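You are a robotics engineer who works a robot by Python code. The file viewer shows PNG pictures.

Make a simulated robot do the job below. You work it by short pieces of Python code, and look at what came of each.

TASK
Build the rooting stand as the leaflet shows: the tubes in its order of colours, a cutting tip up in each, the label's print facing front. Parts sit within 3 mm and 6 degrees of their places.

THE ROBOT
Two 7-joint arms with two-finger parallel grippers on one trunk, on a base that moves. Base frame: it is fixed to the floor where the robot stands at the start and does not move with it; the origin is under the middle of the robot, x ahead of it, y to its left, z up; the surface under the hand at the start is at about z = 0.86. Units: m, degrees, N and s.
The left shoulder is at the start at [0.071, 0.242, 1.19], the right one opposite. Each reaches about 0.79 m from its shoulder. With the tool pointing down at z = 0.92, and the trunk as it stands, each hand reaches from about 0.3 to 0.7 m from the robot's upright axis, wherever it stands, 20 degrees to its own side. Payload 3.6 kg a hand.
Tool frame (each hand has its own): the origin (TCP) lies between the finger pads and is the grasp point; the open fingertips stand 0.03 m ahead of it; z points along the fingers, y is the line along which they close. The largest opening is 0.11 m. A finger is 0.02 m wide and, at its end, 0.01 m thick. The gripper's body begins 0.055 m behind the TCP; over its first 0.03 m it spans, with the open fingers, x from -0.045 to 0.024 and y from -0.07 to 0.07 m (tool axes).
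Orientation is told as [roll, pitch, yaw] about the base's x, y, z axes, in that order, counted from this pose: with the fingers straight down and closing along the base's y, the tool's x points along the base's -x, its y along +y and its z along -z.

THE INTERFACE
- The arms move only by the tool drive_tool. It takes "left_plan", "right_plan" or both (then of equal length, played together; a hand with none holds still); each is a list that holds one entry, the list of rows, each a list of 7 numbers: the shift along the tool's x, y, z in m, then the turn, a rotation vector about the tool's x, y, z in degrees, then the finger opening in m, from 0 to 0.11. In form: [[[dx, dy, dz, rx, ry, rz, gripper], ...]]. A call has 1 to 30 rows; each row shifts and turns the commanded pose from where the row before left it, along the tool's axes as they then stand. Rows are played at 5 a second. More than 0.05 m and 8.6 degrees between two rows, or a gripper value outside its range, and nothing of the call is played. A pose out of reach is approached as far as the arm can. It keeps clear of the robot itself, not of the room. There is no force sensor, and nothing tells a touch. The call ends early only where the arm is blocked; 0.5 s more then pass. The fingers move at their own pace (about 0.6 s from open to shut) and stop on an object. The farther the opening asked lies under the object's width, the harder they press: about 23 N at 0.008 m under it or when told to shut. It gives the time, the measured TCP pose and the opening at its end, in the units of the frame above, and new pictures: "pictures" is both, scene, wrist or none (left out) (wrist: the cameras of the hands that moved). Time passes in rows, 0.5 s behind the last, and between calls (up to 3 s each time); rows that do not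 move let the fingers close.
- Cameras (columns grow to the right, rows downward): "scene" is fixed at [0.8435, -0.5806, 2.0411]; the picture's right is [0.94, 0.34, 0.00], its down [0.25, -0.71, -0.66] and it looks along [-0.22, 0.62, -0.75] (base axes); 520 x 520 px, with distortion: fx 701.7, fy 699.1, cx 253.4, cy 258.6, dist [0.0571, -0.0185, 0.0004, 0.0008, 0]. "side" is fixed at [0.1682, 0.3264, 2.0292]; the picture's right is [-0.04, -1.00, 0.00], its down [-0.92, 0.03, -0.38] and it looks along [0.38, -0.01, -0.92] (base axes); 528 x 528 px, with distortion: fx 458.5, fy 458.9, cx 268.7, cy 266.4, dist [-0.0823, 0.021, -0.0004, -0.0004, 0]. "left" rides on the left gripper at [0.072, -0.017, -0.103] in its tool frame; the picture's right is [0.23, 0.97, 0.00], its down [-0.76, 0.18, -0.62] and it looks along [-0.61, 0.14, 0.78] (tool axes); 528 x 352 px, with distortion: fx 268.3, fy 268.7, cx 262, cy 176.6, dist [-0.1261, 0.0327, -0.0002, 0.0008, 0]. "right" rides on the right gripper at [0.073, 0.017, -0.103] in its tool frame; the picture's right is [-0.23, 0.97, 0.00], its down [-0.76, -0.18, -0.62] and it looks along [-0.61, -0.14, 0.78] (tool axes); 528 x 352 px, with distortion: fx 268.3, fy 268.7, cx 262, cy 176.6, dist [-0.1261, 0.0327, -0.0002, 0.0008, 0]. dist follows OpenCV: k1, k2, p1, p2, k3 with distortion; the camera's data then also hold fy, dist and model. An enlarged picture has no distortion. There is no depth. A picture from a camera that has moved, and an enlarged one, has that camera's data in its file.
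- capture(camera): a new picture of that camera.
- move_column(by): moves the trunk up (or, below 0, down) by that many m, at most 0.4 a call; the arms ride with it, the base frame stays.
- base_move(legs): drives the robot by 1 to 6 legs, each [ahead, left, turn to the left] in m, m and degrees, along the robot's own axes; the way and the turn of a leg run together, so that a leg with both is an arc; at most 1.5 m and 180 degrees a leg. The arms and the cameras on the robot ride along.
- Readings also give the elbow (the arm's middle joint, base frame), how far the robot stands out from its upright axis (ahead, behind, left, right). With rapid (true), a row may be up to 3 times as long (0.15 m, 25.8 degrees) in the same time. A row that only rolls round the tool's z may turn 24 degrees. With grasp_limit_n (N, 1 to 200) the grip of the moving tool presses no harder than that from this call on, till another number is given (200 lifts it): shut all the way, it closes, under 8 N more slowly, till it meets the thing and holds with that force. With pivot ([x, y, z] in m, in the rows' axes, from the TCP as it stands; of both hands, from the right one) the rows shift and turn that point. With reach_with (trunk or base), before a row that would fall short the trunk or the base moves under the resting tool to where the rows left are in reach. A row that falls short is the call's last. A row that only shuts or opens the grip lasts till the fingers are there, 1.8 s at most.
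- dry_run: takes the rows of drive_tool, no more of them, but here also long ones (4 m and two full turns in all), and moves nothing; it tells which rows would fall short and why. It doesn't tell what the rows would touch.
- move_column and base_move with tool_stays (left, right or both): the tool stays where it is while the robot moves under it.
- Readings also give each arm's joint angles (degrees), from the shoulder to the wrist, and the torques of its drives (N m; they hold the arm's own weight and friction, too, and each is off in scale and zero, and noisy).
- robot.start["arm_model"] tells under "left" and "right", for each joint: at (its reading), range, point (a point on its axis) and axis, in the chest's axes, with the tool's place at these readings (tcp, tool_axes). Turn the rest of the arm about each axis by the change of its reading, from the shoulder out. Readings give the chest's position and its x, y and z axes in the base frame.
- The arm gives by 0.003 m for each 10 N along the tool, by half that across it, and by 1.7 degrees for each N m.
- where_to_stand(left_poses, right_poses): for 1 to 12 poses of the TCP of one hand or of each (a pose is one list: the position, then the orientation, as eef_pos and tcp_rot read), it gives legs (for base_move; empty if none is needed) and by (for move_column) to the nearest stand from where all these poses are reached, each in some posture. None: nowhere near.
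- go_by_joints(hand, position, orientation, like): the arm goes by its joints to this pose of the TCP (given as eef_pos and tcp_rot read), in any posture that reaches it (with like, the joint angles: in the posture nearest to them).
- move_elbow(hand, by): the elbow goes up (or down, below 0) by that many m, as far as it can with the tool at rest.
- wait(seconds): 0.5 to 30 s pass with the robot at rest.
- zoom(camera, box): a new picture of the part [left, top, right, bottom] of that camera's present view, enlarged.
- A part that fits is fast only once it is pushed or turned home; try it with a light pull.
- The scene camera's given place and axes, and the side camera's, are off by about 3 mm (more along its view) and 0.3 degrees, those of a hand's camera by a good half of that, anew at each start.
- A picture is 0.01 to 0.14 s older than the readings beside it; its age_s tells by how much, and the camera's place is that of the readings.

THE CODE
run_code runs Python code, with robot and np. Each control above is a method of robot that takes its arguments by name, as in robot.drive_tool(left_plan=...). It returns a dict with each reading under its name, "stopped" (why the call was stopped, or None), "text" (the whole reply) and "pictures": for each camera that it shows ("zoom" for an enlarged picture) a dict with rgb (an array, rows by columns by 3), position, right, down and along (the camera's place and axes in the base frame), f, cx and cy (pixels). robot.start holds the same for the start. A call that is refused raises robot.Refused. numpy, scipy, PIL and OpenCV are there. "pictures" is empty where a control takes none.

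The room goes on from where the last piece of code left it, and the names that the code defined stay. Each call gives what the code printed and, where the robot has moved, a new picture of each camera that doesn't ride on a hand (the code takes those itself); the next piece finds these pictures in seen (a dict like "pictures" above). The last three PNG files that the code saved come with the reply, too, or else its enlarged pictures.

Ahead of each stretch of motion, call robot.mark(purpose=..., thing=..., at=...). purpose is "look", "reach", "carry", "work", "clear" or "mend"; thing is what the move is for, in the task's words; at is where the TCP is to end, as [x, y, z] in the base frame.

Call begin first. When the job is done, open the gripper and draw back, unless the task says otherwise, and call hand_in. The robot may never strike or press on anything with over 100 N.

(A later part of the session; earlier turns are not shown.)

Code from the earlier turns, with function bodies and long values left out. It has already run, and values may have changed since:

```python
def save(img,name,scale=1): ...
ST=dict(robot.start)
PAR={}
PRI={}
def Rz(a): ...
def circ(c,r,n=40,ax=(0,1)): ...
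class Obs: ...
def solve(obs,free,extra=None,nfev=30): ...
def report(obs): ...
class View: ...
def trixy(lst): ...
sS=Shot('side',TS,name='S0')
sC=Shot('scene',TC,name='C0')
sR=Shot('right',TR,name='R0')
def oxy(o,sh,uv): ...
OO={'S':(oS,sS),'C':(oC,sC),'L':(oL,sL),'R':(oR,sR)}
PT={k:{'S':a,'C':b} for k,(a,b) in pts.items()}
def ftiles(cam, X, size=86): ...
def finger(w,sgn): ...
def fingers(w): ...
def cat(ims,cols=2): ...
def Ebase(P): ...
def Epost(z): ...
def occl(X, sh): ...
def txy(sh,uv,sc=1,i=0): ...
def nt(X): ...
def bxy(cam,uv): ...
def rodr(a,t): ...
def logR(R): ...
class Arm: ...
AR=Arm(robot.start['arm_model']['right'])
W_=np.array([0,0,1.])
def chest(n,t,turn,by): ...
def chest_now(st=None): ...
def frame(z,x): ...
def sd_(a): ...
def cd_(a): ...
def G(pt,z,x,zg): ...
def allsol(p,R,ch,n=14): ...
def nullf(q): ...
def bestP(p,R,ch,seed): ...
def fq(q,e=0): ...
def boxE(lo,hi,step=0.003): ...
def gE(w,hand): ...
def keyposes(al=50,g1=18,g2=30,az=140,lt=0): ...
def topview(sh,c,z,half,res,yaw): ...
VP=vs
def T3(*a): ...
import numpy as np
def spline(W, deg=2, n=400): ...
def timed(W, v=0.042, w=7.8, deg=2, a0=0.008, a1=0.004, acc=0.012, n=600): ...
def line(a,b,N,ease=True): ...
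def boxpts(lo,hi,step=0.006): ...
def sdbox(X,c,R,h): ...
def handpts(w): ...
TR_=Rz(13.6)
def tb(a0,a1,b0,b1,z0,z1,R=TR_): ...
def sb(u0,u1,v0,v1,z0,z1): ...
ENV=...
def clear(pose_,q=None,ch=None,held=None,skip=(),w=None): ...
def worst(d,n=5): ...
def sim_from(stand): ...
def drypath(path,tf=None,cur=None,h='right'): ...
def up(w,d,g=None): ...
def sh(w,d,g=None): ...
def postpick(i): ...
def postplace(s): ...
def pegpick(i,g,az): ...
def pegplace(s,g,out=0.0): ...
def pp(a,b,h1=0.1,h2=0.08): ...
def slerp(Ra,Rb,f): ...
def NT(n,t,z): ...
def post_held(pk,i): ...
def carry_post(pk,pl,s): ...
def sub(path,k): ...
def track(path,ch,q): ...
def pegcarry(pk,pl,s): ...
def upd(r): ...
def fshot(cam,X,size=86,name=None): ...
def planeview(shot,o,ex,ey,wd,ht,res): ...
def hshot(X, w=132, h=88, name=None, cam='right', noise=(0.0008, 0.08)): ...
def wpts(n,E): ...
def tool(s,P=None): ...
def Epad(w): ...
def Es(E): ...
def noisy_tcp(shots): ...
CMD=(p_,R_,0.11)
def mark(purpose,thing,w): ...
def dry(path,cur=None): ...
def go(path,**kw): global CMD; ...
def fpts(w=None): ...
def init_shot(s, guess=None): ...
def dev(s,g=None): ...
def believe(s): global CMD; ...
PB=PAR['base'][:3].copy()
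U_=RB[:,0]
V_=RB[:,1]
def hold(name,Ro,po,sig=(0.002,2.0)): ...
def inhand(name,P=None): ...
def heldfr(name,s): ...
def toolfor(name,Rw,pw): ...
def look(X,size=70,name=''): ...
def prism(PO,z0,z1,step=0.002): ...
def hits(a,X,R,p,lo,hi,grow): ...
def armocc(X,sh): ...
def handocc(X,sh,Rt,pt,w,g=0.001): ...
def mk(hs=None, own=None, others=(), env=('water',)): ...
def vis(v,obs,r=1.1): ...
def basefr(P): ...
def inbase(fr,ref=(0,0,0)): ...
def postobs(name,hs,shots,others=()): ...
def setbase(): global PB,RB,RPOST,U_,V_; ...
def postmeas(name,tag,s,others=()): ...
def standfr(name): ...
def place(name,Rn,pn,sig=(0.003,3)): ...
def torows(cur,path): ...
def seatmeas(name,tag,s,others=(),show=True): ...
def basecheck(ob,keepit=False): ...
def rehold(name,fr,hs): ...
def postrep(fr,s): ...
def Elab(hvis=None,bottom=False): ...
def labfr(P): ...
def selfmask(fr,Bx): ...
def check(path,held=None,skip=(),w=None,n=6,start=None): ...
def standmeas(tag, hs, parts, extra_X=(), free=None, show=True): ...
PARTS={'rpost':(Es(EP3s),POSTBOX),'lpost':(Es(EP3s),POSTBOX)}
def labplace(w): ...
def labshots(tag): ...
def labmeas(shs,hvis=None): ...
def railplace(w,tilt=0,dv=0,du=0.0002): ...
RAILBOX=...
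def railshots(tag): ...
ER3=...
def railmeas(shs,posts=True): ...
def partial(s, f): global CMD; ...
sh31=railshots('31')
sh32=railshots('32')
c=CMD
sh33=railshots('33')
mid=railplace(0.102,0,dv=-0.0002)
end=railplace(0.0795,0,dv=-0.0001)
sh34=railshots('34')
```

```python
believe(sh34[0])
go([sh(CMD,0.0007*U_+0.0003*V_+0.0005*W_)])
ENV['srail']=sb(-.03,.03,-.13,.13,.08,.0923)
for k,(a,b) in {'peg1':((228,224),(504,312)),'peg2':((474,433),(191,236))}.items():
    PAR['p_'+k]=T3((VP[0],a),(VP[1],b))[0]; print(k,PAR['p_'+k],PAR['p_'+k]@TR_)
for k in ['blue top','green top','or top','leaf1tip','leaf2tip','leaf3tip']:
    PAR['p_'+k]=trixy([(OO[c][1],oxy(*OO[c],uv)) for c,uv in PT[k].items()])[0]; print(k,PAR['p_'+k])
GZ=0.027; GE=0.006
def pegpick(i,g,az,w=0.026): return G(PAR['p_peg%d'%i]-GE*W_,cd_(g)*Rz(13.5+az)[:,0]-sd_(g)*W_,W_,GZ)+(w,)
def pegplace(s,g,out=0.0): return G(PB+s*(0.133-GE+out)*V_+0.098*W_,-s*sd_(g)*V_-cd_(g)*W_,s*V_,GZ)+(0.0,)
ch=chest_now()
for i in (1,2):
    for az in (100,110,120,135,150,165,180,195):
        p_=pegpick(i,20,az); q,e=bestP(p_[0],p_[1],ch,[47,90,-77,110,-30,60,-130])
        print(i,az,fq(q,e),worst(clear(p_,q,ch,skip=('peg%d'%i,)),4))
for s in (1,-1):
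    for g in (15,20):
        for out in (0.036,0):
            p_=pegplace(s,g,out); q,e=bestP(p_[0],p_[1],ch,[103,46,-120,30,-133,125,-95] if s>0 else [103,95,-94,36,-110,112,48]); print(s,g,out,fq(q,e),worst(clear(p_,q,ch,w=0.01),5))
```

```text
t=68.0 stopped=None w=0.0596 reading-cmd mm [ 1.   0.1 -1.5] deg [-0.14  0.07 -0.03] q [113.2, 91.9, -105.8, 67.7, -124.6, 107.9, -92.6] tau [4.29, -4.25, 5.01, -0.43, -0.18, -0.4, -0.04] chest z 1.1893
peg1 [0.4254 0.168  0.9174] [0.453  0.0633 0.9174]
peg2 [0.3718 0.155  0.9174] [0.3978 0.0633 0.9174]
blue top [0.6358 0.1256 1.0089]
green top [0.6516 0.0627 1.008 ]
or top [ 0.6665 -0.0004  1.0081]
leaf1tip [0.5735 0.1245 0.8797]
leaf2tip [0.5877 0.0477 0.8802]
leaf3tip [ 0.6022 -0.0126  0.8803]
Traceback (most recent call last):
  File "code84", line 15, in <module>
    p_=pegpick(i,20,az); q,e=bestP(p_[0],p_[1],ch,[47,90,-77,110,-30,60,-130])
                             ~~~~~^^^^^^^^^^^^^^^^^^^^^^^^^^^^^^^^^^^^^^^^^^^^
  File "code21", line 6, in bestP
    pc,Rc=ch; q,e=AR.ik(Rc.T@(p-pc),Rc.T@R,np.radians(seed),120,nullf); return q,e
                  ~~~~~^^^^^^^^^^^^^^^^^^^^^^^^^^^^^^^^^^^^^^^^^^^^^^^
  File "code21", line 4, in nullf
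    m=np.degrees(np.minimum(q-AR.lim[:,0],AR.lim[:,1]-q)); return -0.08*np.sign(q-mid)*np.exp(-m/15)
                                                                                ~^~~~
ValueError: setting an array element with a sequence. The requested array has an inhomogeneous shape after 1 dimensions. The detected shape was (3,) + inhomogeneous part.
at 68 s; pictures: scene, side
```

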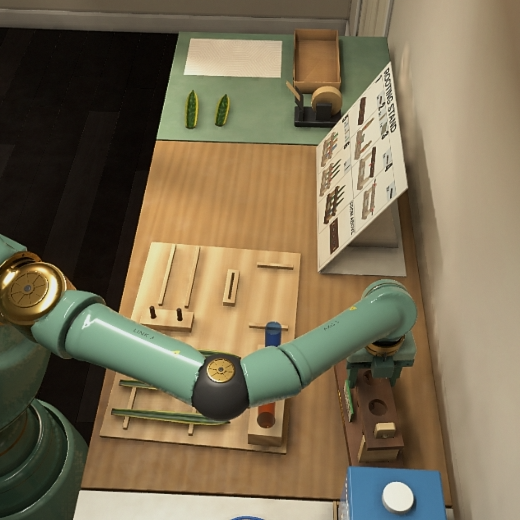

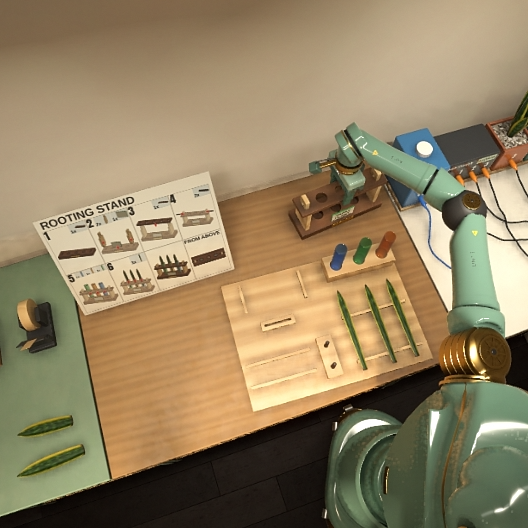

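```python
mid=AR.lim.mean(1)
print(list(ENV.keys()))
print(CMD)
```

```text
['table', 'wall', 'tray', 'water', 'cap', 'timer', 'plate', 'holder', 'pegblock', 'peg1', 'peg2', 'tubeblock', 'stickA', 'stickB', 'lstickA', 'lstickB', 'blue', 'green', 'orange', 'leaf1', 'leaf2', 'leaf3', 'leaflet', 'leafletfoot', 'rpost', 'rpostt', 'lpost', 'lpostt', 'slabel', 'srail']
(array([0.8259, 0.105 , 0.9896]), array([[-0.3816,  0.9243,  0.0035],
       [ 0.9243,  0.3816,  0.0015],
       [ 0.0001,  0.0038, -1.    ]]), 0.0)
at 68 s; pictures: none, as the robot has not moved
```

```python
from PIL import Image
c1=robot.capture(camera='side')['pictures']['side']; c2=robot.capture(camera='scene')['pictures']['scene']
import cv2
im=np.hstack([cv2.resize(c1['rgb'],(900,900),interpolation=cv2.INTER_CUBIC),cv2.resize(c2['rgb'],(900,900),interpolation=cv2.INTER_CUBIC)])
Image.fromarray(im).save('a.png')
ch=chest_now(); q0=ST['right_joint angles']
print(ch[0],np.degrees(AR.lim).round())
for i in (1,2):
  for az in (100,110,120,135,150,165,180,195,-150,-120,-100):
    pk=pegpick(i,19,az)
    best=None
    for seed in (q0,[100,90,-100,100,-100,60,0],[60,60,-60,100,-60,80,60],[100,90,-100,100,-100,100,-120],[100,90,-100,100,0,100,120]):
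        q,e=bestP(pk[0],pk[1],ch,seed)
        sc=AR.margin(q).min()-(1000 if e>1e-3 else 0)
        if best is None or sc>best[0]: best=(sc,q,e)
    print(i,az,fq(best[1],best[2]),'|',worst(clear(pk,best[1],ch,skip=('peg%d'%i,)),4))
```

```text
[ 0.0814 -0.0398  1.1893] [[ -66.  170.]
 [ -23.  147.]
 [-147.  147.]
 [   2.  144.]
 [-164.  164.]
 [-164.  164.]
 [-172.  172.]]
1 100 [  50  102 -107  136   68   38  143] m=8 | small/leaf1 14.7, finger/pegblock 16.4, finger/peg2 27.2, small/lstickB 28.8
1 110 [  32  102  -86  130 -113  -38    4] m=13 | small/leaf1 14.2, finger/pegblock 16.4, small/lstickB 20.1, finger/peg2 27.2
1 120 [  92  105 -132  125   -5   34 -146] m=15 | small/leaf1 14.2, finger/pegblock 16.4, small/lstickB 19.2, wrist/green 21.0
1 135 [  78   97 -115  116  -17   51 -144] m=27 | wrist/green -21.3, arm/green -19.7, arm/orange -8.4, wrist/blue -5.3
1 150 [  81   90 -113  107  -32   68 -143] m=28 | wrist/blue -53.7, arm/blue -52.3, arm/green -39.0, wrist/green -18.5
1 165 [  22   80  -43   98  -56   90 -140] m=31 | arm/blue -59.7, arm/green -35.2, wrist/blue -34.8, arm/orange -0.6
1 180 [  34   70  -47   91  -77  113 -147] m=24 | arm/blue -48.5, arm/green -24.1, arm/orange 0.5, finger/pegblock 16.4
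1 195 [  52   64  -64   84  -90  130 -162] m=10 | arm/blue -33.1, arm/green -7.3, finger/pegblock 16.4, arm/orange 18.9
1 -150 [  52   55  -58   80 -125  162  172] m=0 | arm/blue -12.7, arm/green 4.3, small/holder 16.3, finger/pegblock 16.4
1 -120 [  94   40 -124   77 -102  148  155] m=16 | finger/pegblock 16.4, small/holder 22.7, finger/peg2 28.0, small/tray 29.2
1 -100 [  98   31 -132   81 -110  149  144] m=14 | finger/pegblock 16.4, small/stickB 21.2, finger/peg2 27.2, small/tray 29.2
2 100 [  52   97 -116  143  -77  -43  -38] m=0 | small/leaf1 14.7, finger/pegblock 16.4, small/lstickA 19.4, finger/peg1 20.3
2 110 [ 33  98 -92 139 -98 -36 -20] m=5 | small/leaf1 14.2, finger/pegblock 16.4, finger/peg1 16.7, small/lstickA 27.7
2 120 [  28   99  -81  134 -124  -33    5] m=10 | finger/peg1 12.2, small/leaf1 14.2, finger/pegblock 16.4, small/tray 29.2
2 135 [  56   96  -99  126   -6   39 -151] m=18 | finger/peg1 3.2, small/leaf1 14.2, finger/pegblock 16.4, small/tray 29.2
2 150 [  21   91  -57  118  -28   55 -140] m=26 | finger/peg1 -1.2, wrist/blue 1.4, arm/green 2.0, arm/blue 2.8
2 165 [  18   81  -43  110  -53   76 -133] m=34 | arm/blue -16.8, wrist/blue -12.6, arm/green -10.0, finger/peg1 0.1
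2 180 [  29   71  -45  102  -72  100 -137] m=35 | arm/blue -18.0, arm/green -8.5, finger/peg1 7.4, arm/orange 7.4
2 195 [  43   63  -55   96  -86  119 -147] m=24 | arm/blue -11.3, arm/green -1.8, finger/peg1 0.1, arm/orange 11.5
2 -150 [  76   58  -96   91  -80  121 -162] m=10 | finger/peg1 -1.2, finger/pegblock 16.4, arm/blue 17.9, small/pegblock 22.6
2 -120 [  82   43 -104   85 -107  148  170] m=1 | finger/peg1 12.9, finger/pegblock 16.4, small/stickB 21.2, small/tray 29.2
2 -100 [  93   31 -121   87 -109  148  158] m=14 | finger/pegblock 16.4, finger/peg1 20.8, small/stickA 21.2, small/stickB 28.0
at 68 s; pictures: a.png
```

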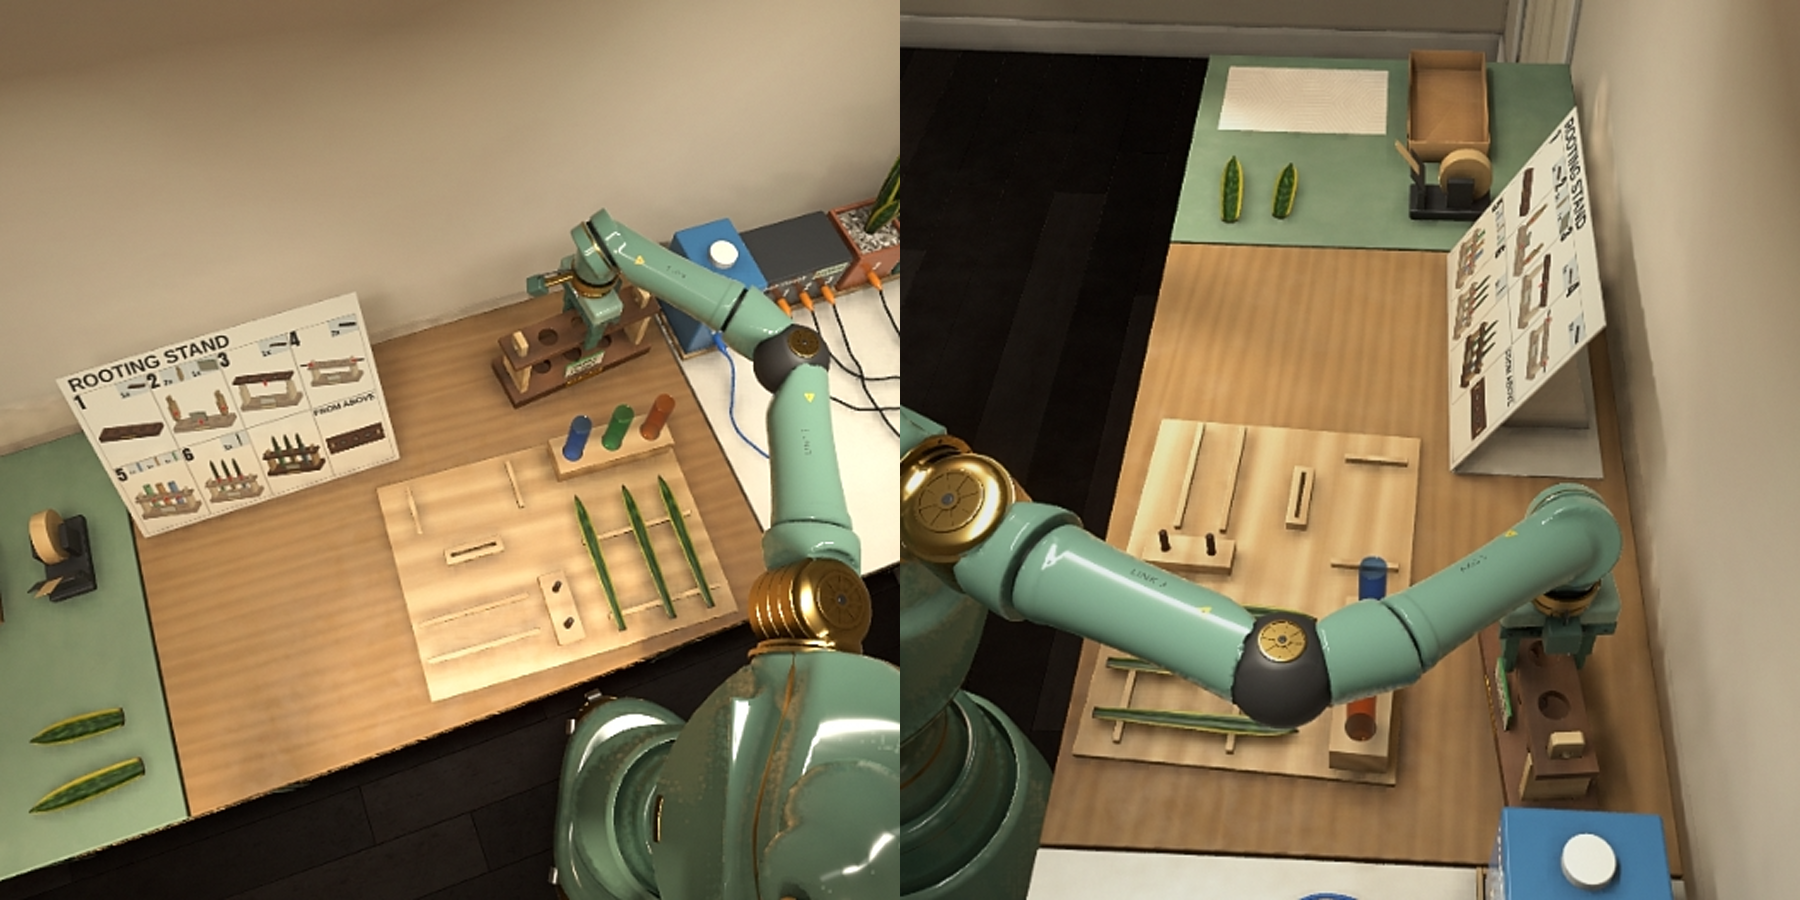

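```python
import copy
def chain(paths,q=None,start=None,helds=None,skips=None,ws=None,n=4):
    ch=chest_now(); q=np.radians(ST['right_joint angles']) if q is None else q; prev=start or CMD
    for j,path in enumerate(paths):
        Q=track(path,ch,q); best={}
        for i,(wp,(qq,e)) in enumerate(zip(path,Q)):
            k_=max(1,int(np.ceil(max(np.linalg.norm(wp[0]-prev[0])/0.012,np.degrees(np.linalg.norm(logR(prev[1].T@wp[1])))/4))))
            for x in line(prev,wp,k_,False):
                for k,v in clear(x,qq,ch,helds[j] if helds else None,skips[j] if skips else (),ws[j] if ws else None).items():
                    if k not in best or v<best[k][0]: best[k]=(v,i)
            prev=wp
        m=[AR.margin(x[0]) for x in Q]; i=int(np.argmin([x.min() for x in m])); q=Q[-1][0]
        dq=np.abs(np.diff(np.degrees([x[0] for x in Q]),axis=0)).max() if len(Q)>1 else 0
        print('  [%d] rows %d'%(j,len(path)),', '.join('%s/%s %.0f@%d'%(k[0],k[1],v[0]*1e3,v[1]) for k,v in sorted(best.items(),key=lambda x:x[1][0])[:n]),'| m %.0f J%d err %.4f dq %.0f'%(m[i].min(),m[i].argmin()+1,max(x[1] for x in Q),dq),fq(q))
    return q
op=(CMD[0],CMD[1],0.08)
for g_,az in ((20,115),(20,120),(20,125),(25,120),(25,125)):
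    pk=pegpick(1,g_,az); pre=up(pk,0.04)
    p1=timed([op,up(op,0.06),up(op,0.14,0.07),(NT(0.55,0.02,1.13),slerp(op[1],pk[1],0.6),0.04),up(pk,0.10),pre])
    p2=line(pre,pk,4)
    pl=pegplace(1,g_,0.036); pkc=(pk[0],pk[1],0.0)
    p3=timed(pegcarry(pkc,pl,1)); p4=line(pl,pegplace(1,g_),5)
    print(g_,az)
    chain([p1,p2,p3,p4],start=op,skips=[('srail',),('peg1',),('peg1',),('peg1',)],ws=[None,None,0.01,0.01])
    print('   ',dry(p1+p2)[:200])
```

```text
20 115
  [0] rows 20 finger/peg1 25@19, finger/peg2 39@19, wrist/green 39@19, wrist/orange 41@19 | m 5 J4 err 0.0000 dq 14 [ 108  120 -134  133  -41   32 -105] m=10
  [1] rows 4 small/leaf1 16@3, finger/pegblock 16@3, small/lstickB 21@3, finger/peg2 27@3 | m 5 J3 err 0.0000 dq 7 [ 106  113 -142  128  -17   28 -131] m=5
  [2] rows 19 finger/srail 23@18, small/leaf1 25@0, finger/pegblock 25@0, small/lstickB 30@0 | m 8 J4 err 0.0000 dq 20 [-55 133  21  49 -89 100 -79] m=11
  [3] rows 5 finger/srail 2@4, finger/lpostt 3@4, finger/lpost 17@4, cam/leaflet 42@0 | m 12 J1 err 0.0000 dq 2 [-49 127  20  56 -94  99 -78] m=16
    every row is in reach
20 120
  [0] rows 20 wrist/green 23@19, finger/peg1 24@19, arm/green 25@19, wrist/orange 29@19 | m 8 J4 err 0.0000 dq 13 [ 106  116 -132  130  -37   37 -112] m=13
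  [1] rows 4 small/leaf1 16@3, finger/pegblock 16@3, small/lstickB 21@3, wrist/green 22@1 | m 12 J3 err 0.0000 dq 7 [  98  107 -135  125  -12   33 -138] m=11
  [2] rows 19 wrist/green 20@1, arm/green 23@1, finger/srail 23@18, small/leaf1 25@0 | m 11 J4 err 0.0000 dq 18 [-55 133  22  49 -90 100 -79] m=10
  [3] rows 5 finger/srail 2@4, finger/lpostt 3@4, finger/lpost 17@4, cam/leaflet 42@0 | m 12 J1 err 0.0000 dq 2 [-49 127  20  56 -94  99 -78] m=16
    every row is in reach
20 125
  [0] rows 20 wrist/green 9@19, arm/green 11@19, wrist/orange 20@19, arm/orange 21@19 | m 11 J5 err 0.0000 dq 13 [ 102  112 -128  127  -34   42 -118] m=16
  [1] rows 4 wrist/green 7@1, arm/green 8@1, arm/orange 12@3, small/leaf1 16@3 | m 18 J4 err 0.0000 dq 7 [  90  103 -128  122  -12   39 -141] m=19
  [2] rows 19 wrist/green 6@1, arm/green 8@1, arm/orange 12@0, wrist/orange 18@1 | m 14 J4 err 0.0000 dq 31 [ 108   57 -111   49 -134  122  -86] m=30
  [3] rows 5 finger/srail 2@4, finger/lpostt 3@4, finger/lpost 17@4, cam/leaflet 42@0 | m 30 J5 err 0.0000 dq 2 [ 112   64 -114   56 -134  121  -86] m=30
    every row is in reach
25 120
  [0] rows 20 finger/peg1 24@19, wrist/green 31@19, arm/green 34@19, wrist/orange 39@19 | m 7 J4 err 0.0000 dq 14 [ 103  116 -126  133  -46   35  -99] m=11
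  [1] rows 4 finger/pegblock 16@3, small/leaf1 24@3, wrist/green 25@3, arm/green 27@3 | m 12 J4 err 0.0000 dq 6 [  96  108 -130  128  -24   28 -122] m=15
  [2] rows 19 finger/srail 24@18, wrist/green 25@0, finger/pegblock 25@0, arm/green 27@0 | m 7 J1 err 0.0000 dq 20 [-59 135  24  45 -94 105 -82] m=7
  [3] rows 5 finger/srail 1@4, finger/lpostt 3@4, finger/lpost 18@4, cam/leaflet 33@0 | m 8 J1 err 0.0000 dq 2 [-53 130  21  53 -97 103 -80] m=12
    every row is in reach
25 125
  [0] rows 20 wrist/green 18@19, arm/green 21@19, finger/peg1 24@19, wrist/orange 31@19 | m 10 J4 err 0.0000 dq 13 [ 100  112 -124  130  -43   40 -106] m=14
  [1] rows 4 wrist/green 11@3, arm/green 13@3, finger/pegblock 16@3, arm/orange 18@3 | m 15 J4 err 0.0000 dq 6 [  90  105 -124  125  -24   34 -126] m=18
  [2] rows 19 wrist/green 11@0, arm/green 13@0, arm/orange 21@0, finger/srail 24@18 | m 12 J4 err 0.0000 dq 25 [ 108   53 -116   45 -134  124  -88] m=30
  [3] rows 5 finger/srail 1@4, finger/lpostt 3@4, finger/lpost 18@4, cam/leaflet 33@0 | m 29 J5 err 0.0000 dq 2 [ 112   60 -118   53 -135  123  -87] m=29
    every row is in reach
at 68 s; pictures: scene, side
```

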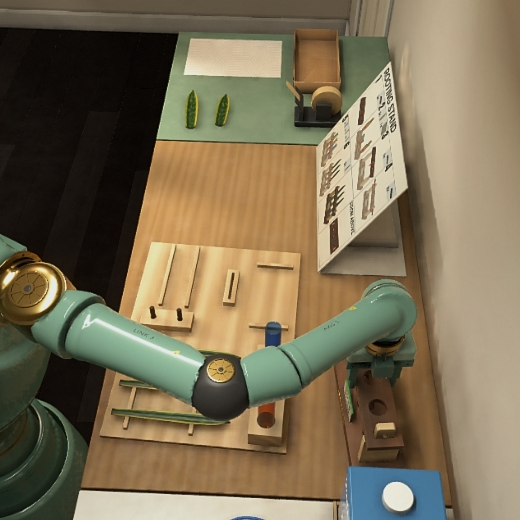

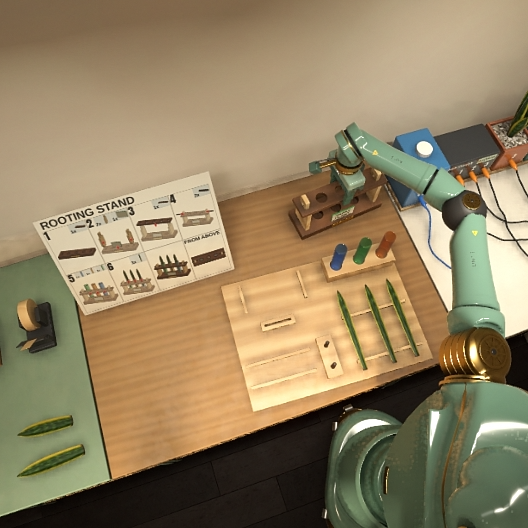

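```python
op=(CMD[0],CMD[1],0.078)
GAM=22
pk=pegpick(1,GAM,120); pre=up(pk,0.045)
p1=timed([op,up(op,0.06),up(op,0.14,0.07),(NT(0.55,0.04,1.13),slerp(op[1],pk[1],0.55),0.04),up(pk,0.11),pre])
check(p1,skip=('srail',),start=op)
Q=track(p1,chest_now(),np.radians(ST['right_joint angles'])); ch=chest_now()
for (q,e),w in list(zip(Q,p1))[::3]+[(Q[-1],p1[-1])]: print(w[0].round(3),round(w[2],3),fq(q),'elbow',(ch[0]+AR.fk(q)[2]@ch[1].T)[3].round(3))
print(ST['right_elbow'] if 'right_elbow' in ST else [k for k in ST])
print(dry(p1))
```

```text
rows 21 | clear: wrist/green 28@20, finger/peg1 29@20, arm/green 30@20, wrist/orange 34@20, arm/orange 36@20, finger/slabel 48@0
   joints: min margin 7 (J4, row 15), max err 0.0000, end [ 103  116 -127  132  -40   36 -107] m=12
[0.826 0.105 0.998] 0.078 [ 111   92 -102   67 -126  110  -94] m=37 elbow [ 0.633 -0.111  1.185]
[0.826 0.105 1.065] 0.076 [ 112   90  -89   65 -142  129 -105] m=21 elbow [ 0.634 -0.104  1.194]
[0.752 0.127 1.126] 0.063 [ 114   93  -80   81 -143  142 -102] m=21 elbow [ 0.631 -0.123  1.195]
[0.636 0.161 1.129] 0.052 [ 115  100  -82  105 -111  119  -71] m=39 elbow [ 0.623 -0.157  1.184]
[0.52  0.182 1.11 ] 0.039 [117 108 -90 126 -88  84 -51] m=17 elbow [ 0.61  -0.192  1.166]
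[0.459 0.161 1.046] 0.029 [ 113  121 -110  137  -68   52  -69] m=6 elbow [ 0.573 -0.252  1.143]
[0.443 0.15  0.983] 0.026 [ 108  119 -126  134  -49   40  -97] m=10 elbow [ 0.574 -0.251  1.148]
[0.443 0.15  0.967] 0.026 [ 103  116 -127  132  -40   36 -107] m=12 elbow [ 0.584 -0.24   1.16 ]
[0.633, -0.1133, 1.1815]
every row is in reach
at 68 s; pictures: scene, side
```

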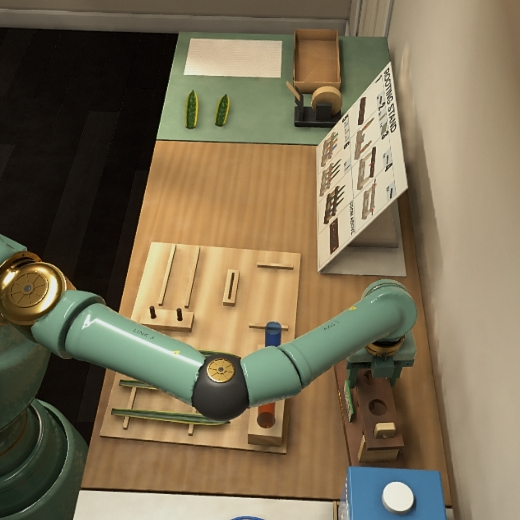

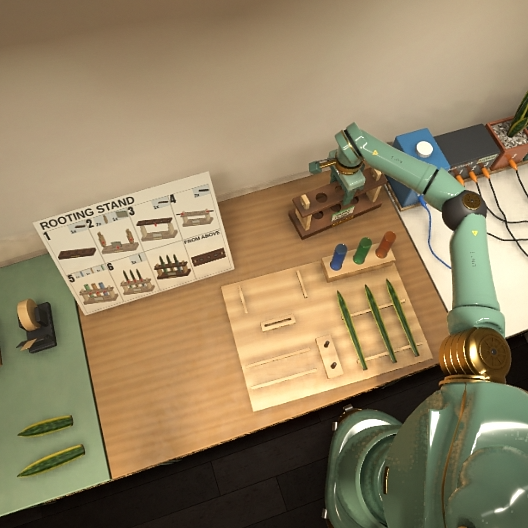

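```python
mark('clear','top rail',op)
ok=go([op])
if ok:
    mark('reach','peg',pre)
    go(p1)
    print(ST['right_elbow'])
    c=robot.capture(camera='right')['pictures']['right']
    Image.fromarray(cv2.resize(c['rgb'],None,fx=2,fy=2,interpolation=cv2.INTER_CUBIC)).save('a.png')
```

```text
t=68.6 stopped=None w=0.0783 reading-cmd mm [-1.   1.5 -3. ] deg [-0.14  0.07 -0.03] q [113.1, 91.9, -105.9, 67.8, -124.4, 107.6, -92.4] tau [5.98, -4.94, 6.62, 0.19, -0.15, -0.21, -0.08] chest z 1.1893
t=73.5 stopped=None w=0.0264 reading-cmd mm [-1.5  0.3  0.4] deg [-0.2  -0.08  0.09] q [132.0, 132.0, -140.1, 132.5, -75.5, 56.0, -85.7] tau [-0.53, -5.24, 5.12, 2.99, 0.33, -0.21, 0.02] chest z 1.1895
[0.5323, -0.2657, 1.0598]
at 73 s; pictures: scene, side, a.png
```

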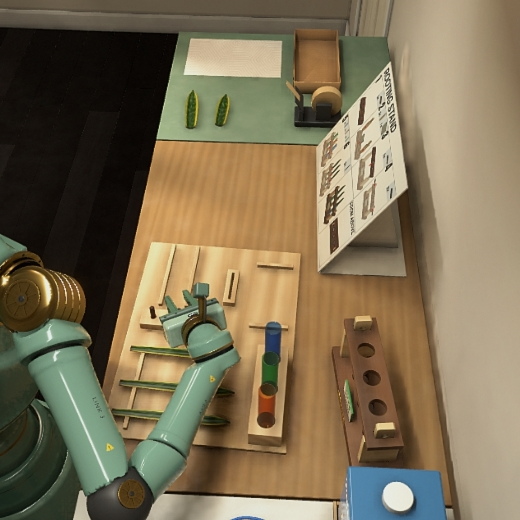

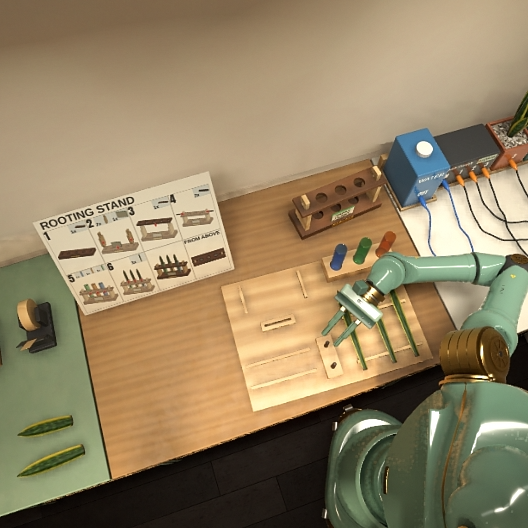

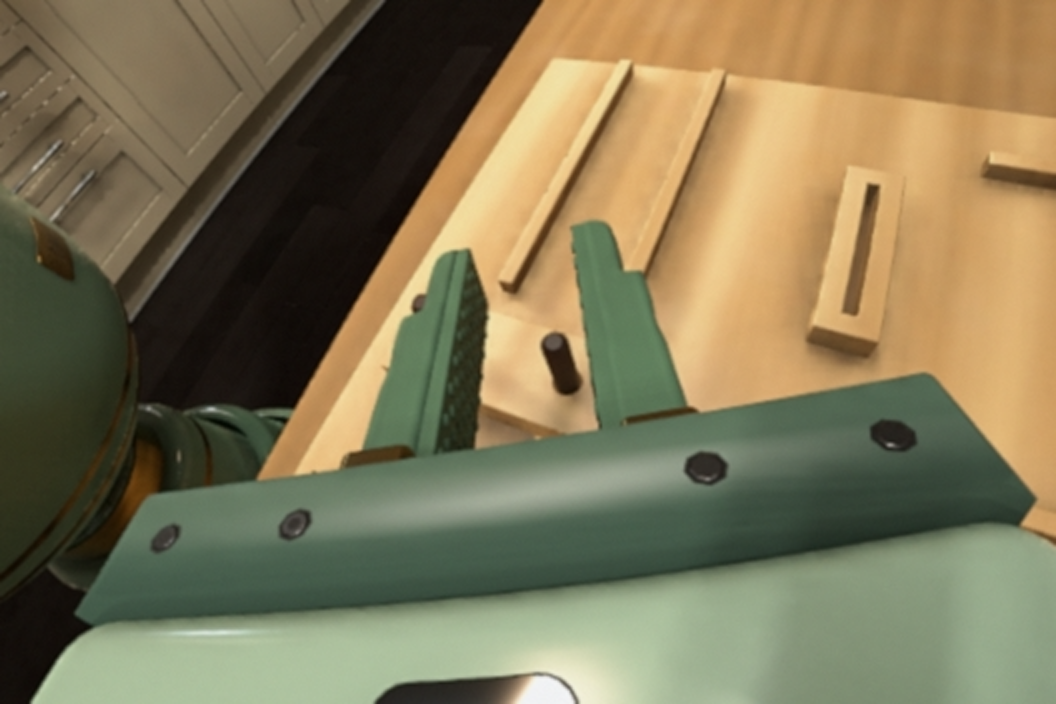

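```python
place('srail',np.eye(3),[0,0,0.092]); PARTS['srail']=(Es(ER3),RAILBOX)
print(ER3[:2], circ([0,0,0],0.005,4))
a,b,ob=standmeas('r1',None,PARTS)
P1=PAR['p_peg1']
hP=hshot([P1,P1-0.033*W_],name='hP1'); init_shot(hP)
v=View(hP,P1-0.015*W_,0.03,800).gam()
v2=View(sR,P1-0.015*W_,0.03,800).gam() if False else None
a2,b2=look([P1,PAR['p_peg2']],name='pg')
vs=[v]+[View(s_,P1-0.015*W_,0.03,800).gam() for s_ in (a2,b2)]
for x in vs: x.dots(x.uv(np.array([P1,P1-0.033*W_])),(255,0,0),2)
save(cat([x.img for x in vs],3),'b.png')
```

```text
[[-0.0288 -0.13    0.      1.      0.      0.    ]
 [-0.0247 -0.13    0.      1.      0.      0.    ]] [[ 0.005  0.     0.    -0.     1.     0.   ]
 [ 0.     0.005  0.    -1.     0.     0.   ]
 [-0.005  0.     0.    -0.    -1.     0.   ]
 [-0.    -0.005  0.     1.    -0.     0.   ]]
plate shift uvw mm [-0.15 -0.04  0.02] yaw 0.014
Sr1       rpost      n=216 med|e|=0.07 in=0.82
Sr1       lpost      n=216 med|e|=0.14 in=1.00
Sr1       slabel     n=103 med|e|=0.09 in=0.99
Sr1       srail      n=378 med|e|=0.14 in=0.93
Sr1       base       n=226 med|e|=0.17 in=0.97
Cr1       rpost      n=229 med|e|=0.09 in=0.97
Cr1       lpost      n=210 med|e|=0.11 in=0.95
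Cr1       slabel     n=103 med|e|=0.08 in=0.98
Cr1       srail      n=409 med|e|=0.17 in=0.90
Cr1       base       n=150 med|e|=0.11 in=0.85
rpost [-0.22  0.22  0.48] [ 0.15 -0.09  0.16]
lpost [-0.27  0.29  0.44] [ 0.02 -0.17 -0.27]
slabel [ 0.06 -0.53  0.11] [-0.03  0.01  0.04]
srail [-0.96 -0.37  0.26] [0.02 0.21 0.01]
at 73 s; pictures: a.png
```

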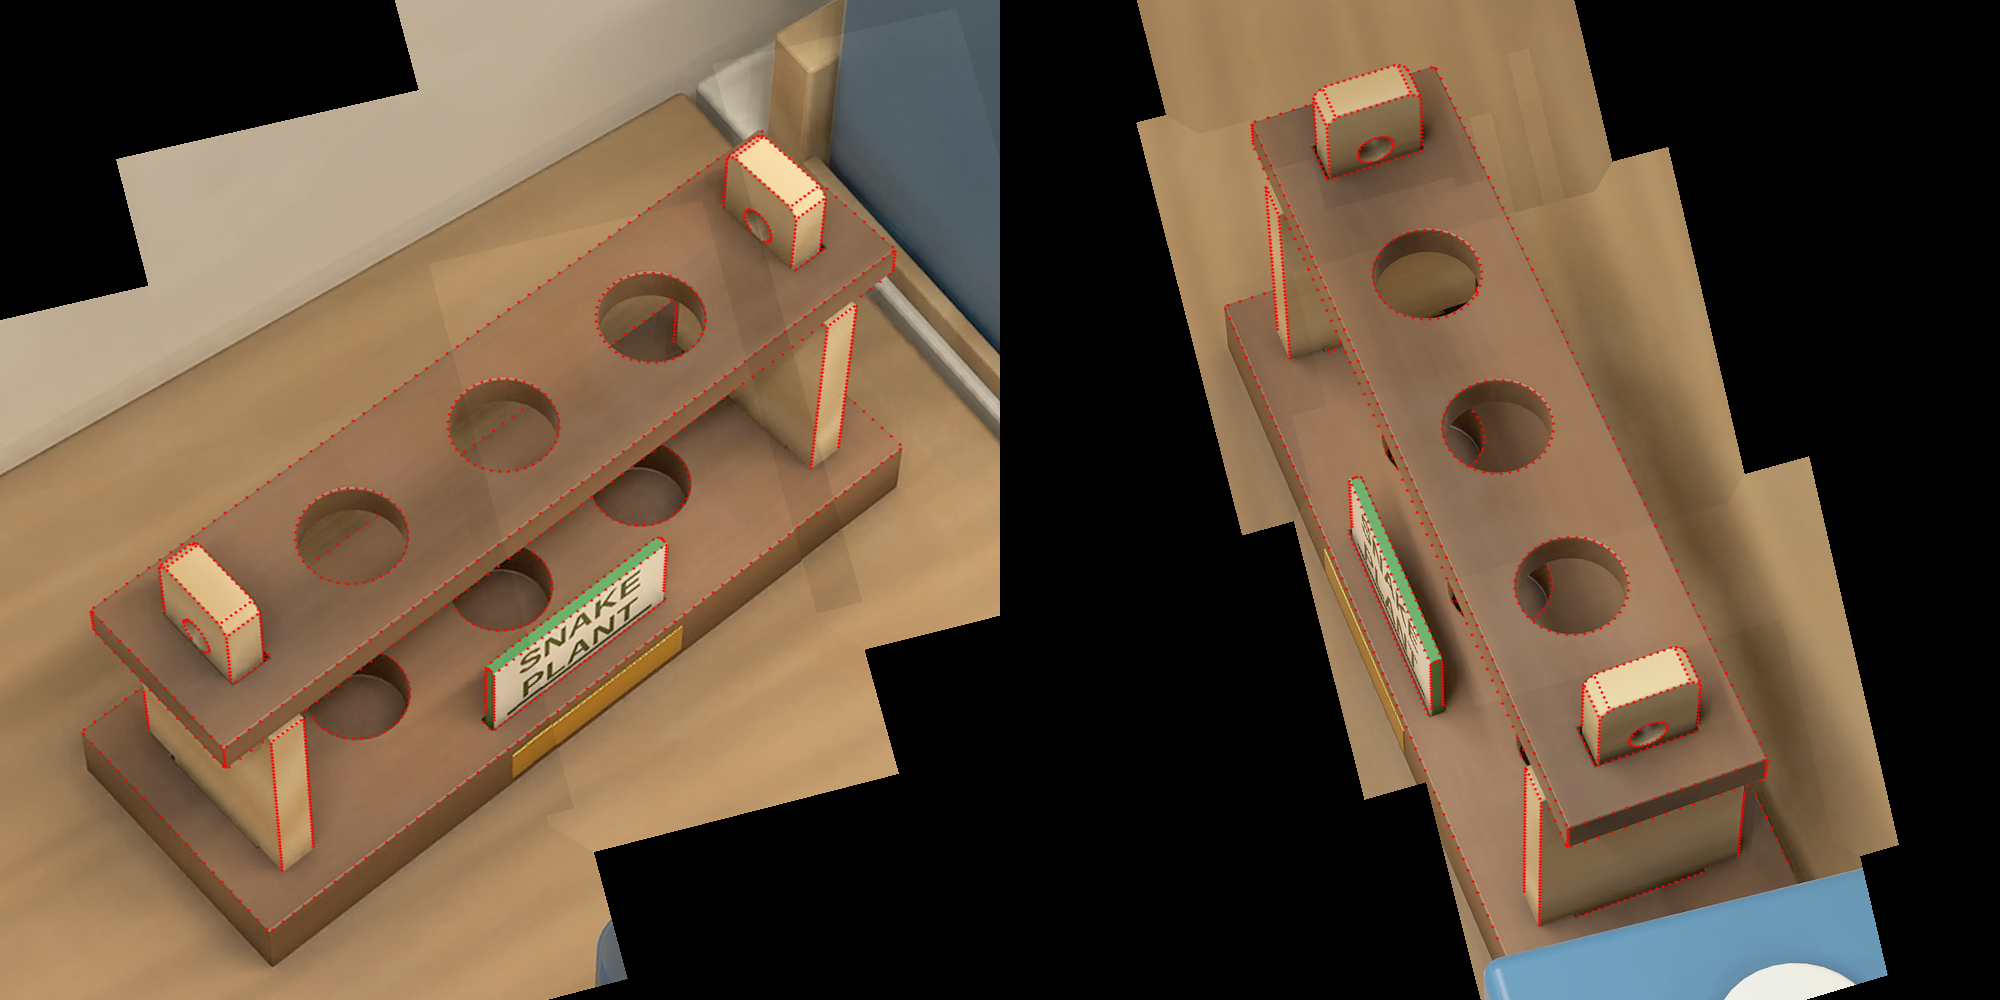

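```python
import os
print(os.getcwd(), [x.img.shape for x in vs], os.path.getsize('b.png'))
save(cat([x.img for x in vs],3),'c.png',0.8)
```

```text
/workdir/runs/start0 [(800, 800, 3), (800, 800, 3), (800, 800, 3)] 1385107
at 73 s; pictures: c.png
```

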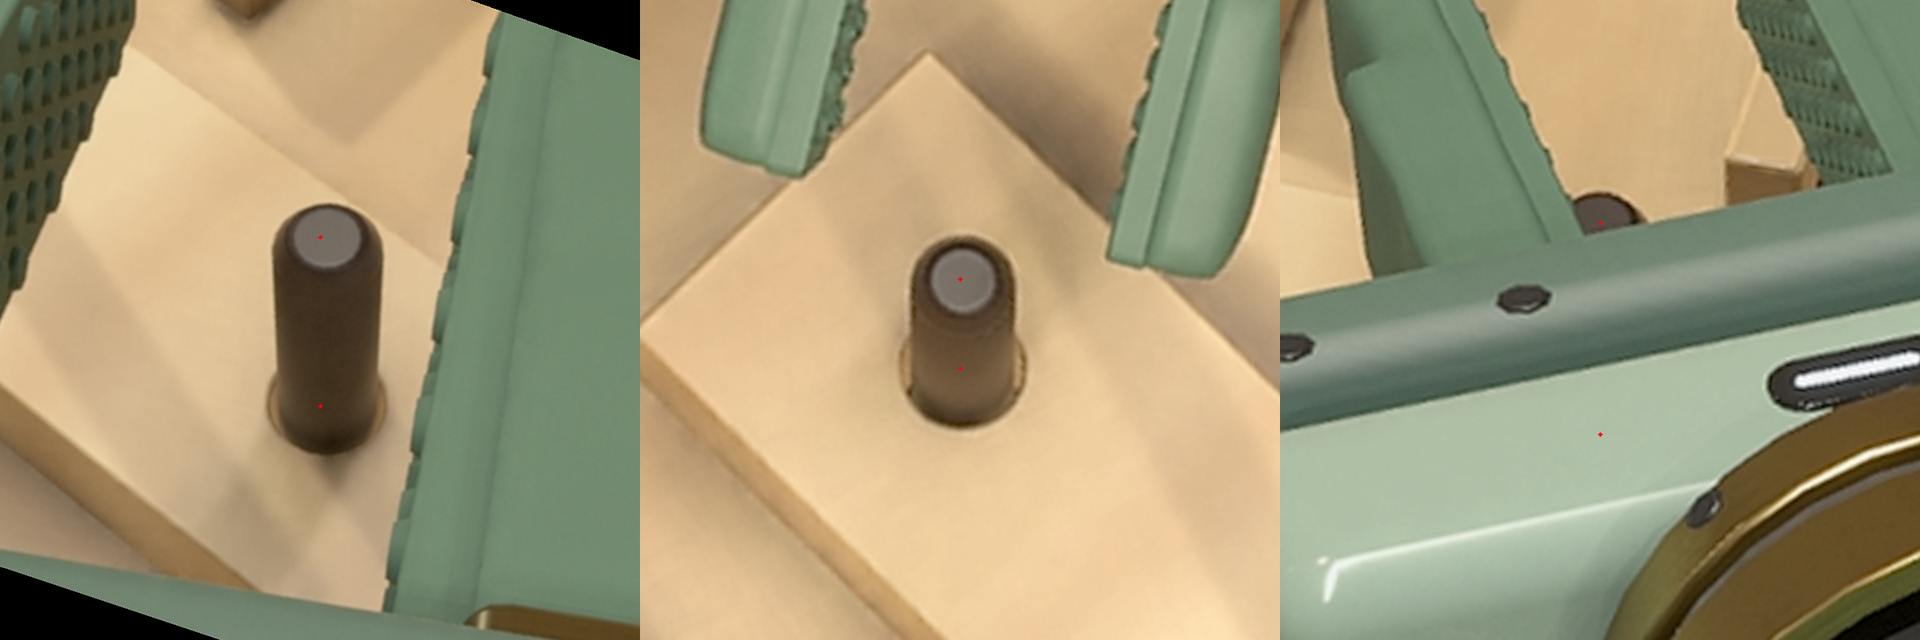

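```python
def cylE(fr,shot,r,z0,z1,step=0.0012):
    R,p=fr(PAR); c=R.T@(shot.Rp()[1]-p); d=np.hypot(c[0],c[1]); a0=np.arctan2(c[1],c[0]); da=np.arccos(r/d); E=[]
    for a in (a0+da,a0-da):
        for z in np.arange(z0,z1,step): E.append([r*np.cos(a),r*np.sin(a),z,0,0,1])
    return np.array(E)
def pegE(fr,shot,z0=-0.030): return np.vstack([cylE(fr,shot,0.005,z0,-0.003),circ([0,0,0],0.003,20)])
def ptfr(name): return lambda P:(np.eye(3),P[name])
f1=ptfr('p_peg1')
obP=[Obs(hP,f1,pegE(f1,hP),name='peg',sig=0.0001),Obs(a2,f1,pegE(f1,a2),name='peg',sig=0.0001)]
for s_ in (sS,sC):
    obP.append(Obs(s_,f1,pegE(f1,s_),name='peg',sig=0.00015))
p0=PAR['p_peg1'].copy(); print(PRI.get('p_peg1'))
for r_ in (0.0015,0.0008,0.0005):
    for o in obP: o.search(r_,thr=1.5)
    solve(obP,['p_peg1',hP.key],noisy_tcp([hP]))
report(obP); print((PAR['p_peg1']-p0)*1e3, dev(hP))
save(cat([vis(View(o.shot,P1-0.015*W_,0.025,500).gam(),obP,1).img for o in obP],4),'a.png')
```

```text
(array([0.4205, 0.1692, 0.9151]), array([0.1, 0.1, 0.1]))
hP1       peg        n= 66 med|e|=0.09 in=0.88
Spg       peg        n= 20 med|e|=0.03 in=1.00
S0        peg        n= 20 med|e|=0.08 in=1.00
C0        peg        n= 66 med|e|=0.10 in=0.86
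[-0.2158 -0.0527 -0.2004] true-cmd mm [-0.33 -0.62  0.27] deg [-0.12 -0.01  0.11]
at 73 s; pictures: a.png
```

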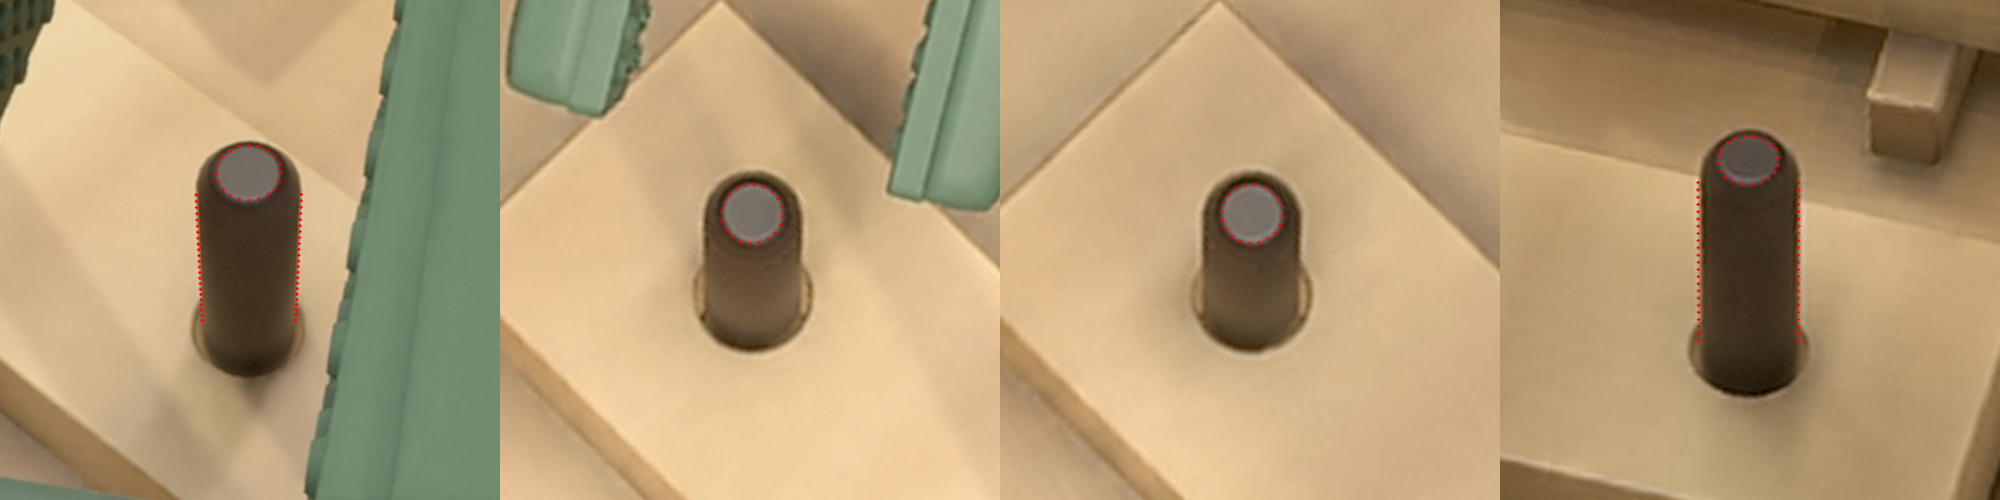

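```python
partial(hP,0.7)
GZ=0.0265; GAM=21
pk=pegpick(1,GAM,120,0.022)
p2=line(CMD,pk,5)
check(p2,skip=('peg1',))
mark('reach','peg',pk)
go(p2); print(ST['right_elbow'])
P1=PAR['p_peg1']
hQ=hshot([P1,P1-0.033*W_],name='hQ1'); init_shot(hQ)
a2,b2=look([P1,PAR['p_peg2']],name='pg2')
vs=[View(s_,P1-0.010*W_,0.03,650).gam() for s_ in (hQ,a2,b2)]
for x in vs: x.dots(x.uv(np.array([P1,P1-0.033*W_])),(255,0,0),2)
save(cat([x.img for x in vs],3),'a.png')
```

```text
rows 5 | clear: finger/pegblock 16@4, small/leaf1 17@4, small/lstickB 22@4, wrist/green 23@4, arm/green 25@4, arm/orange 29@4
   joints: min margin 3 (J3, row 4), max err 0.0000, end [ 113  114 -144  126  -35   35 -118] m=2
t=75.0 stopped=None w=0.0237 reading-cmd mm [-1.   1.7 -1.5] deg [0.27 0.01 0.33] q [117.6, 116.4, -146.5, 126.2, -41.4, 36.5, -113.5] tau [1.19, -3.7, 4.04, 2.88, 0.23, 0.05, 0.03] chest z 1.1892
[0.5827, -0.2307, 1.1223]
at 75 s; pictures: scene, side, a.png
```

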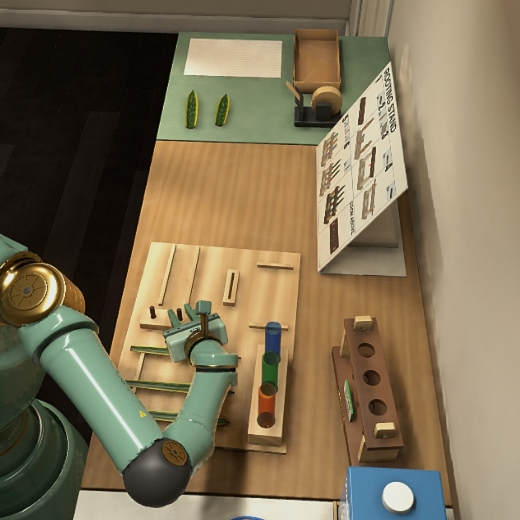

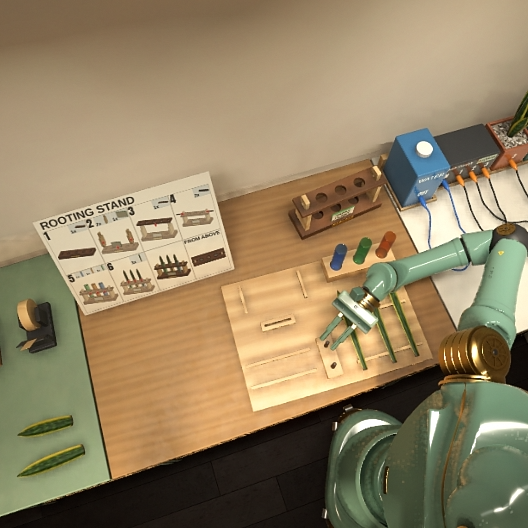

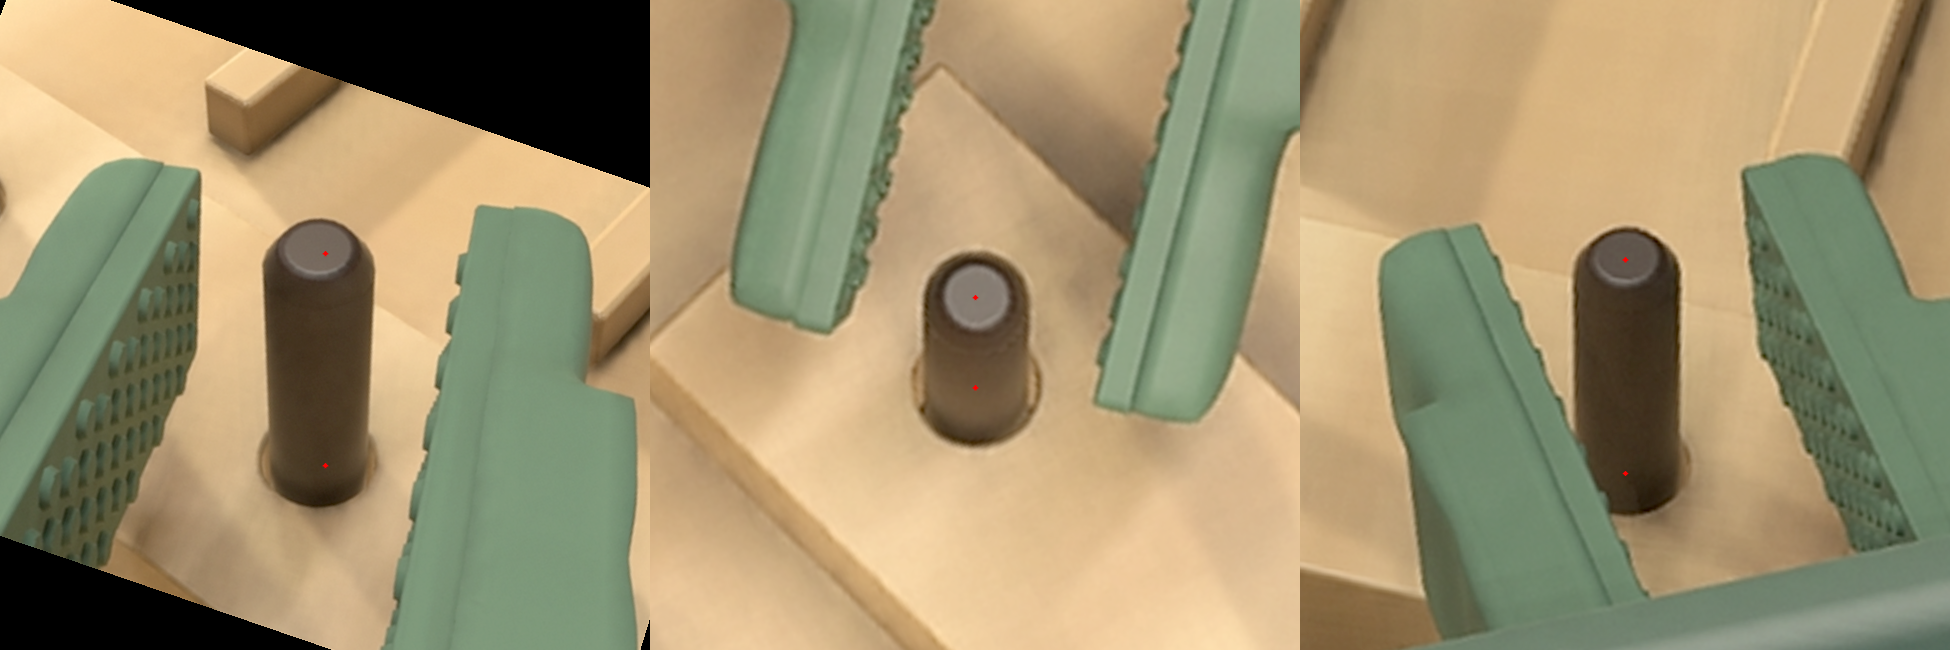

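```python
o=Obs(hQ,f1,pegE(f1,hQ),name='peg',sig=0.0001)
for r_ in (0.0015,0.0008,0.0005):
    o.search(r_,thr=1.5); solve([o],[hQ.key],noisy_tcp([hQ]))
report([o]); print(dev(hQ))
Rt,pt=tool(hQ)
for uv in ([(199,171),(444,403),(179,225)],[(478,206),(186,333),(442,172)]):
    X,r=T3((vs[1],uv[1]),(vs[2],uv[2])); print('fixed',((X-pt)@Rt*1e3).round(2),r)
    X,r=T3((vs[0],uv[0]),(vs[1],uv[1]),(vs[2],uv[2])); print('all',((X-pt)@Rt*1e3).round(2),r)
print('peg top in tool',((P1-pt)@Rt*1e3).round(2),'grip pt',((P1-GE*W_-pt)@Rt*1e3).round(2),ST['right_width'])
```

```text
hQ1       peg        n= 65 med|e|=0.06 in=0.94
true-cmd mm [ 0.64  0.4  -1.09] deg [0.31 0.12 0.27]
fixed [  9.46 -13.24  30.4 ] [0.0005 0.0005]
all [  9.13 -13.07  30.56] [0.0003 0.0007 0.0004]
fixed [ 9.48 11.46 30.13] [0.0008 0.0008]
all [ 9.19 11.87 30.29] [0.0007 0.0011 0.0004]
peg top in tool [ 6.54 -0.63 24.14] grip pt [ 0.93 -0.64 26.26] 0.0237
at 75 s; pictures: none, as the robot has not moved
```

```python
pkc=(CMD[0],CMD[1],0.0)
mark('reach','peg',pkc)
go([pkc])
hQ2=hshot([P1,P1-0.033*W_],name='hQ2'); init_shot(hQ2,(pt,Rt,0))
a3,b3=look([P1,PAR['p_peg2']],name='pg3')
vs=[View(s_,P1-0.010*W_,0.03,650).gam() for s_ in (hQ2,a3,b3)]
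for x in vs: x.dots(x.uv(np.array([P1,P1-0.033*W_])),(255,0,0),2)
save(cat([x.img for x in vs],3),'a.png')
```

```text
t=75.6 stopped=None w=0.0090 reading-cmd mm [-0.1  0.8  0.6] deg [0.24 0.04 0.43] q [117.6, 116.3, -146.4, 126.2, -41.4, 36.5, -113.3] tau [1.39, -3.63, 4.53, 2.92, 0.31, 0.08, -0.02] chest z 1.1872
at 76 s; pictures: scene, side, a.png
```

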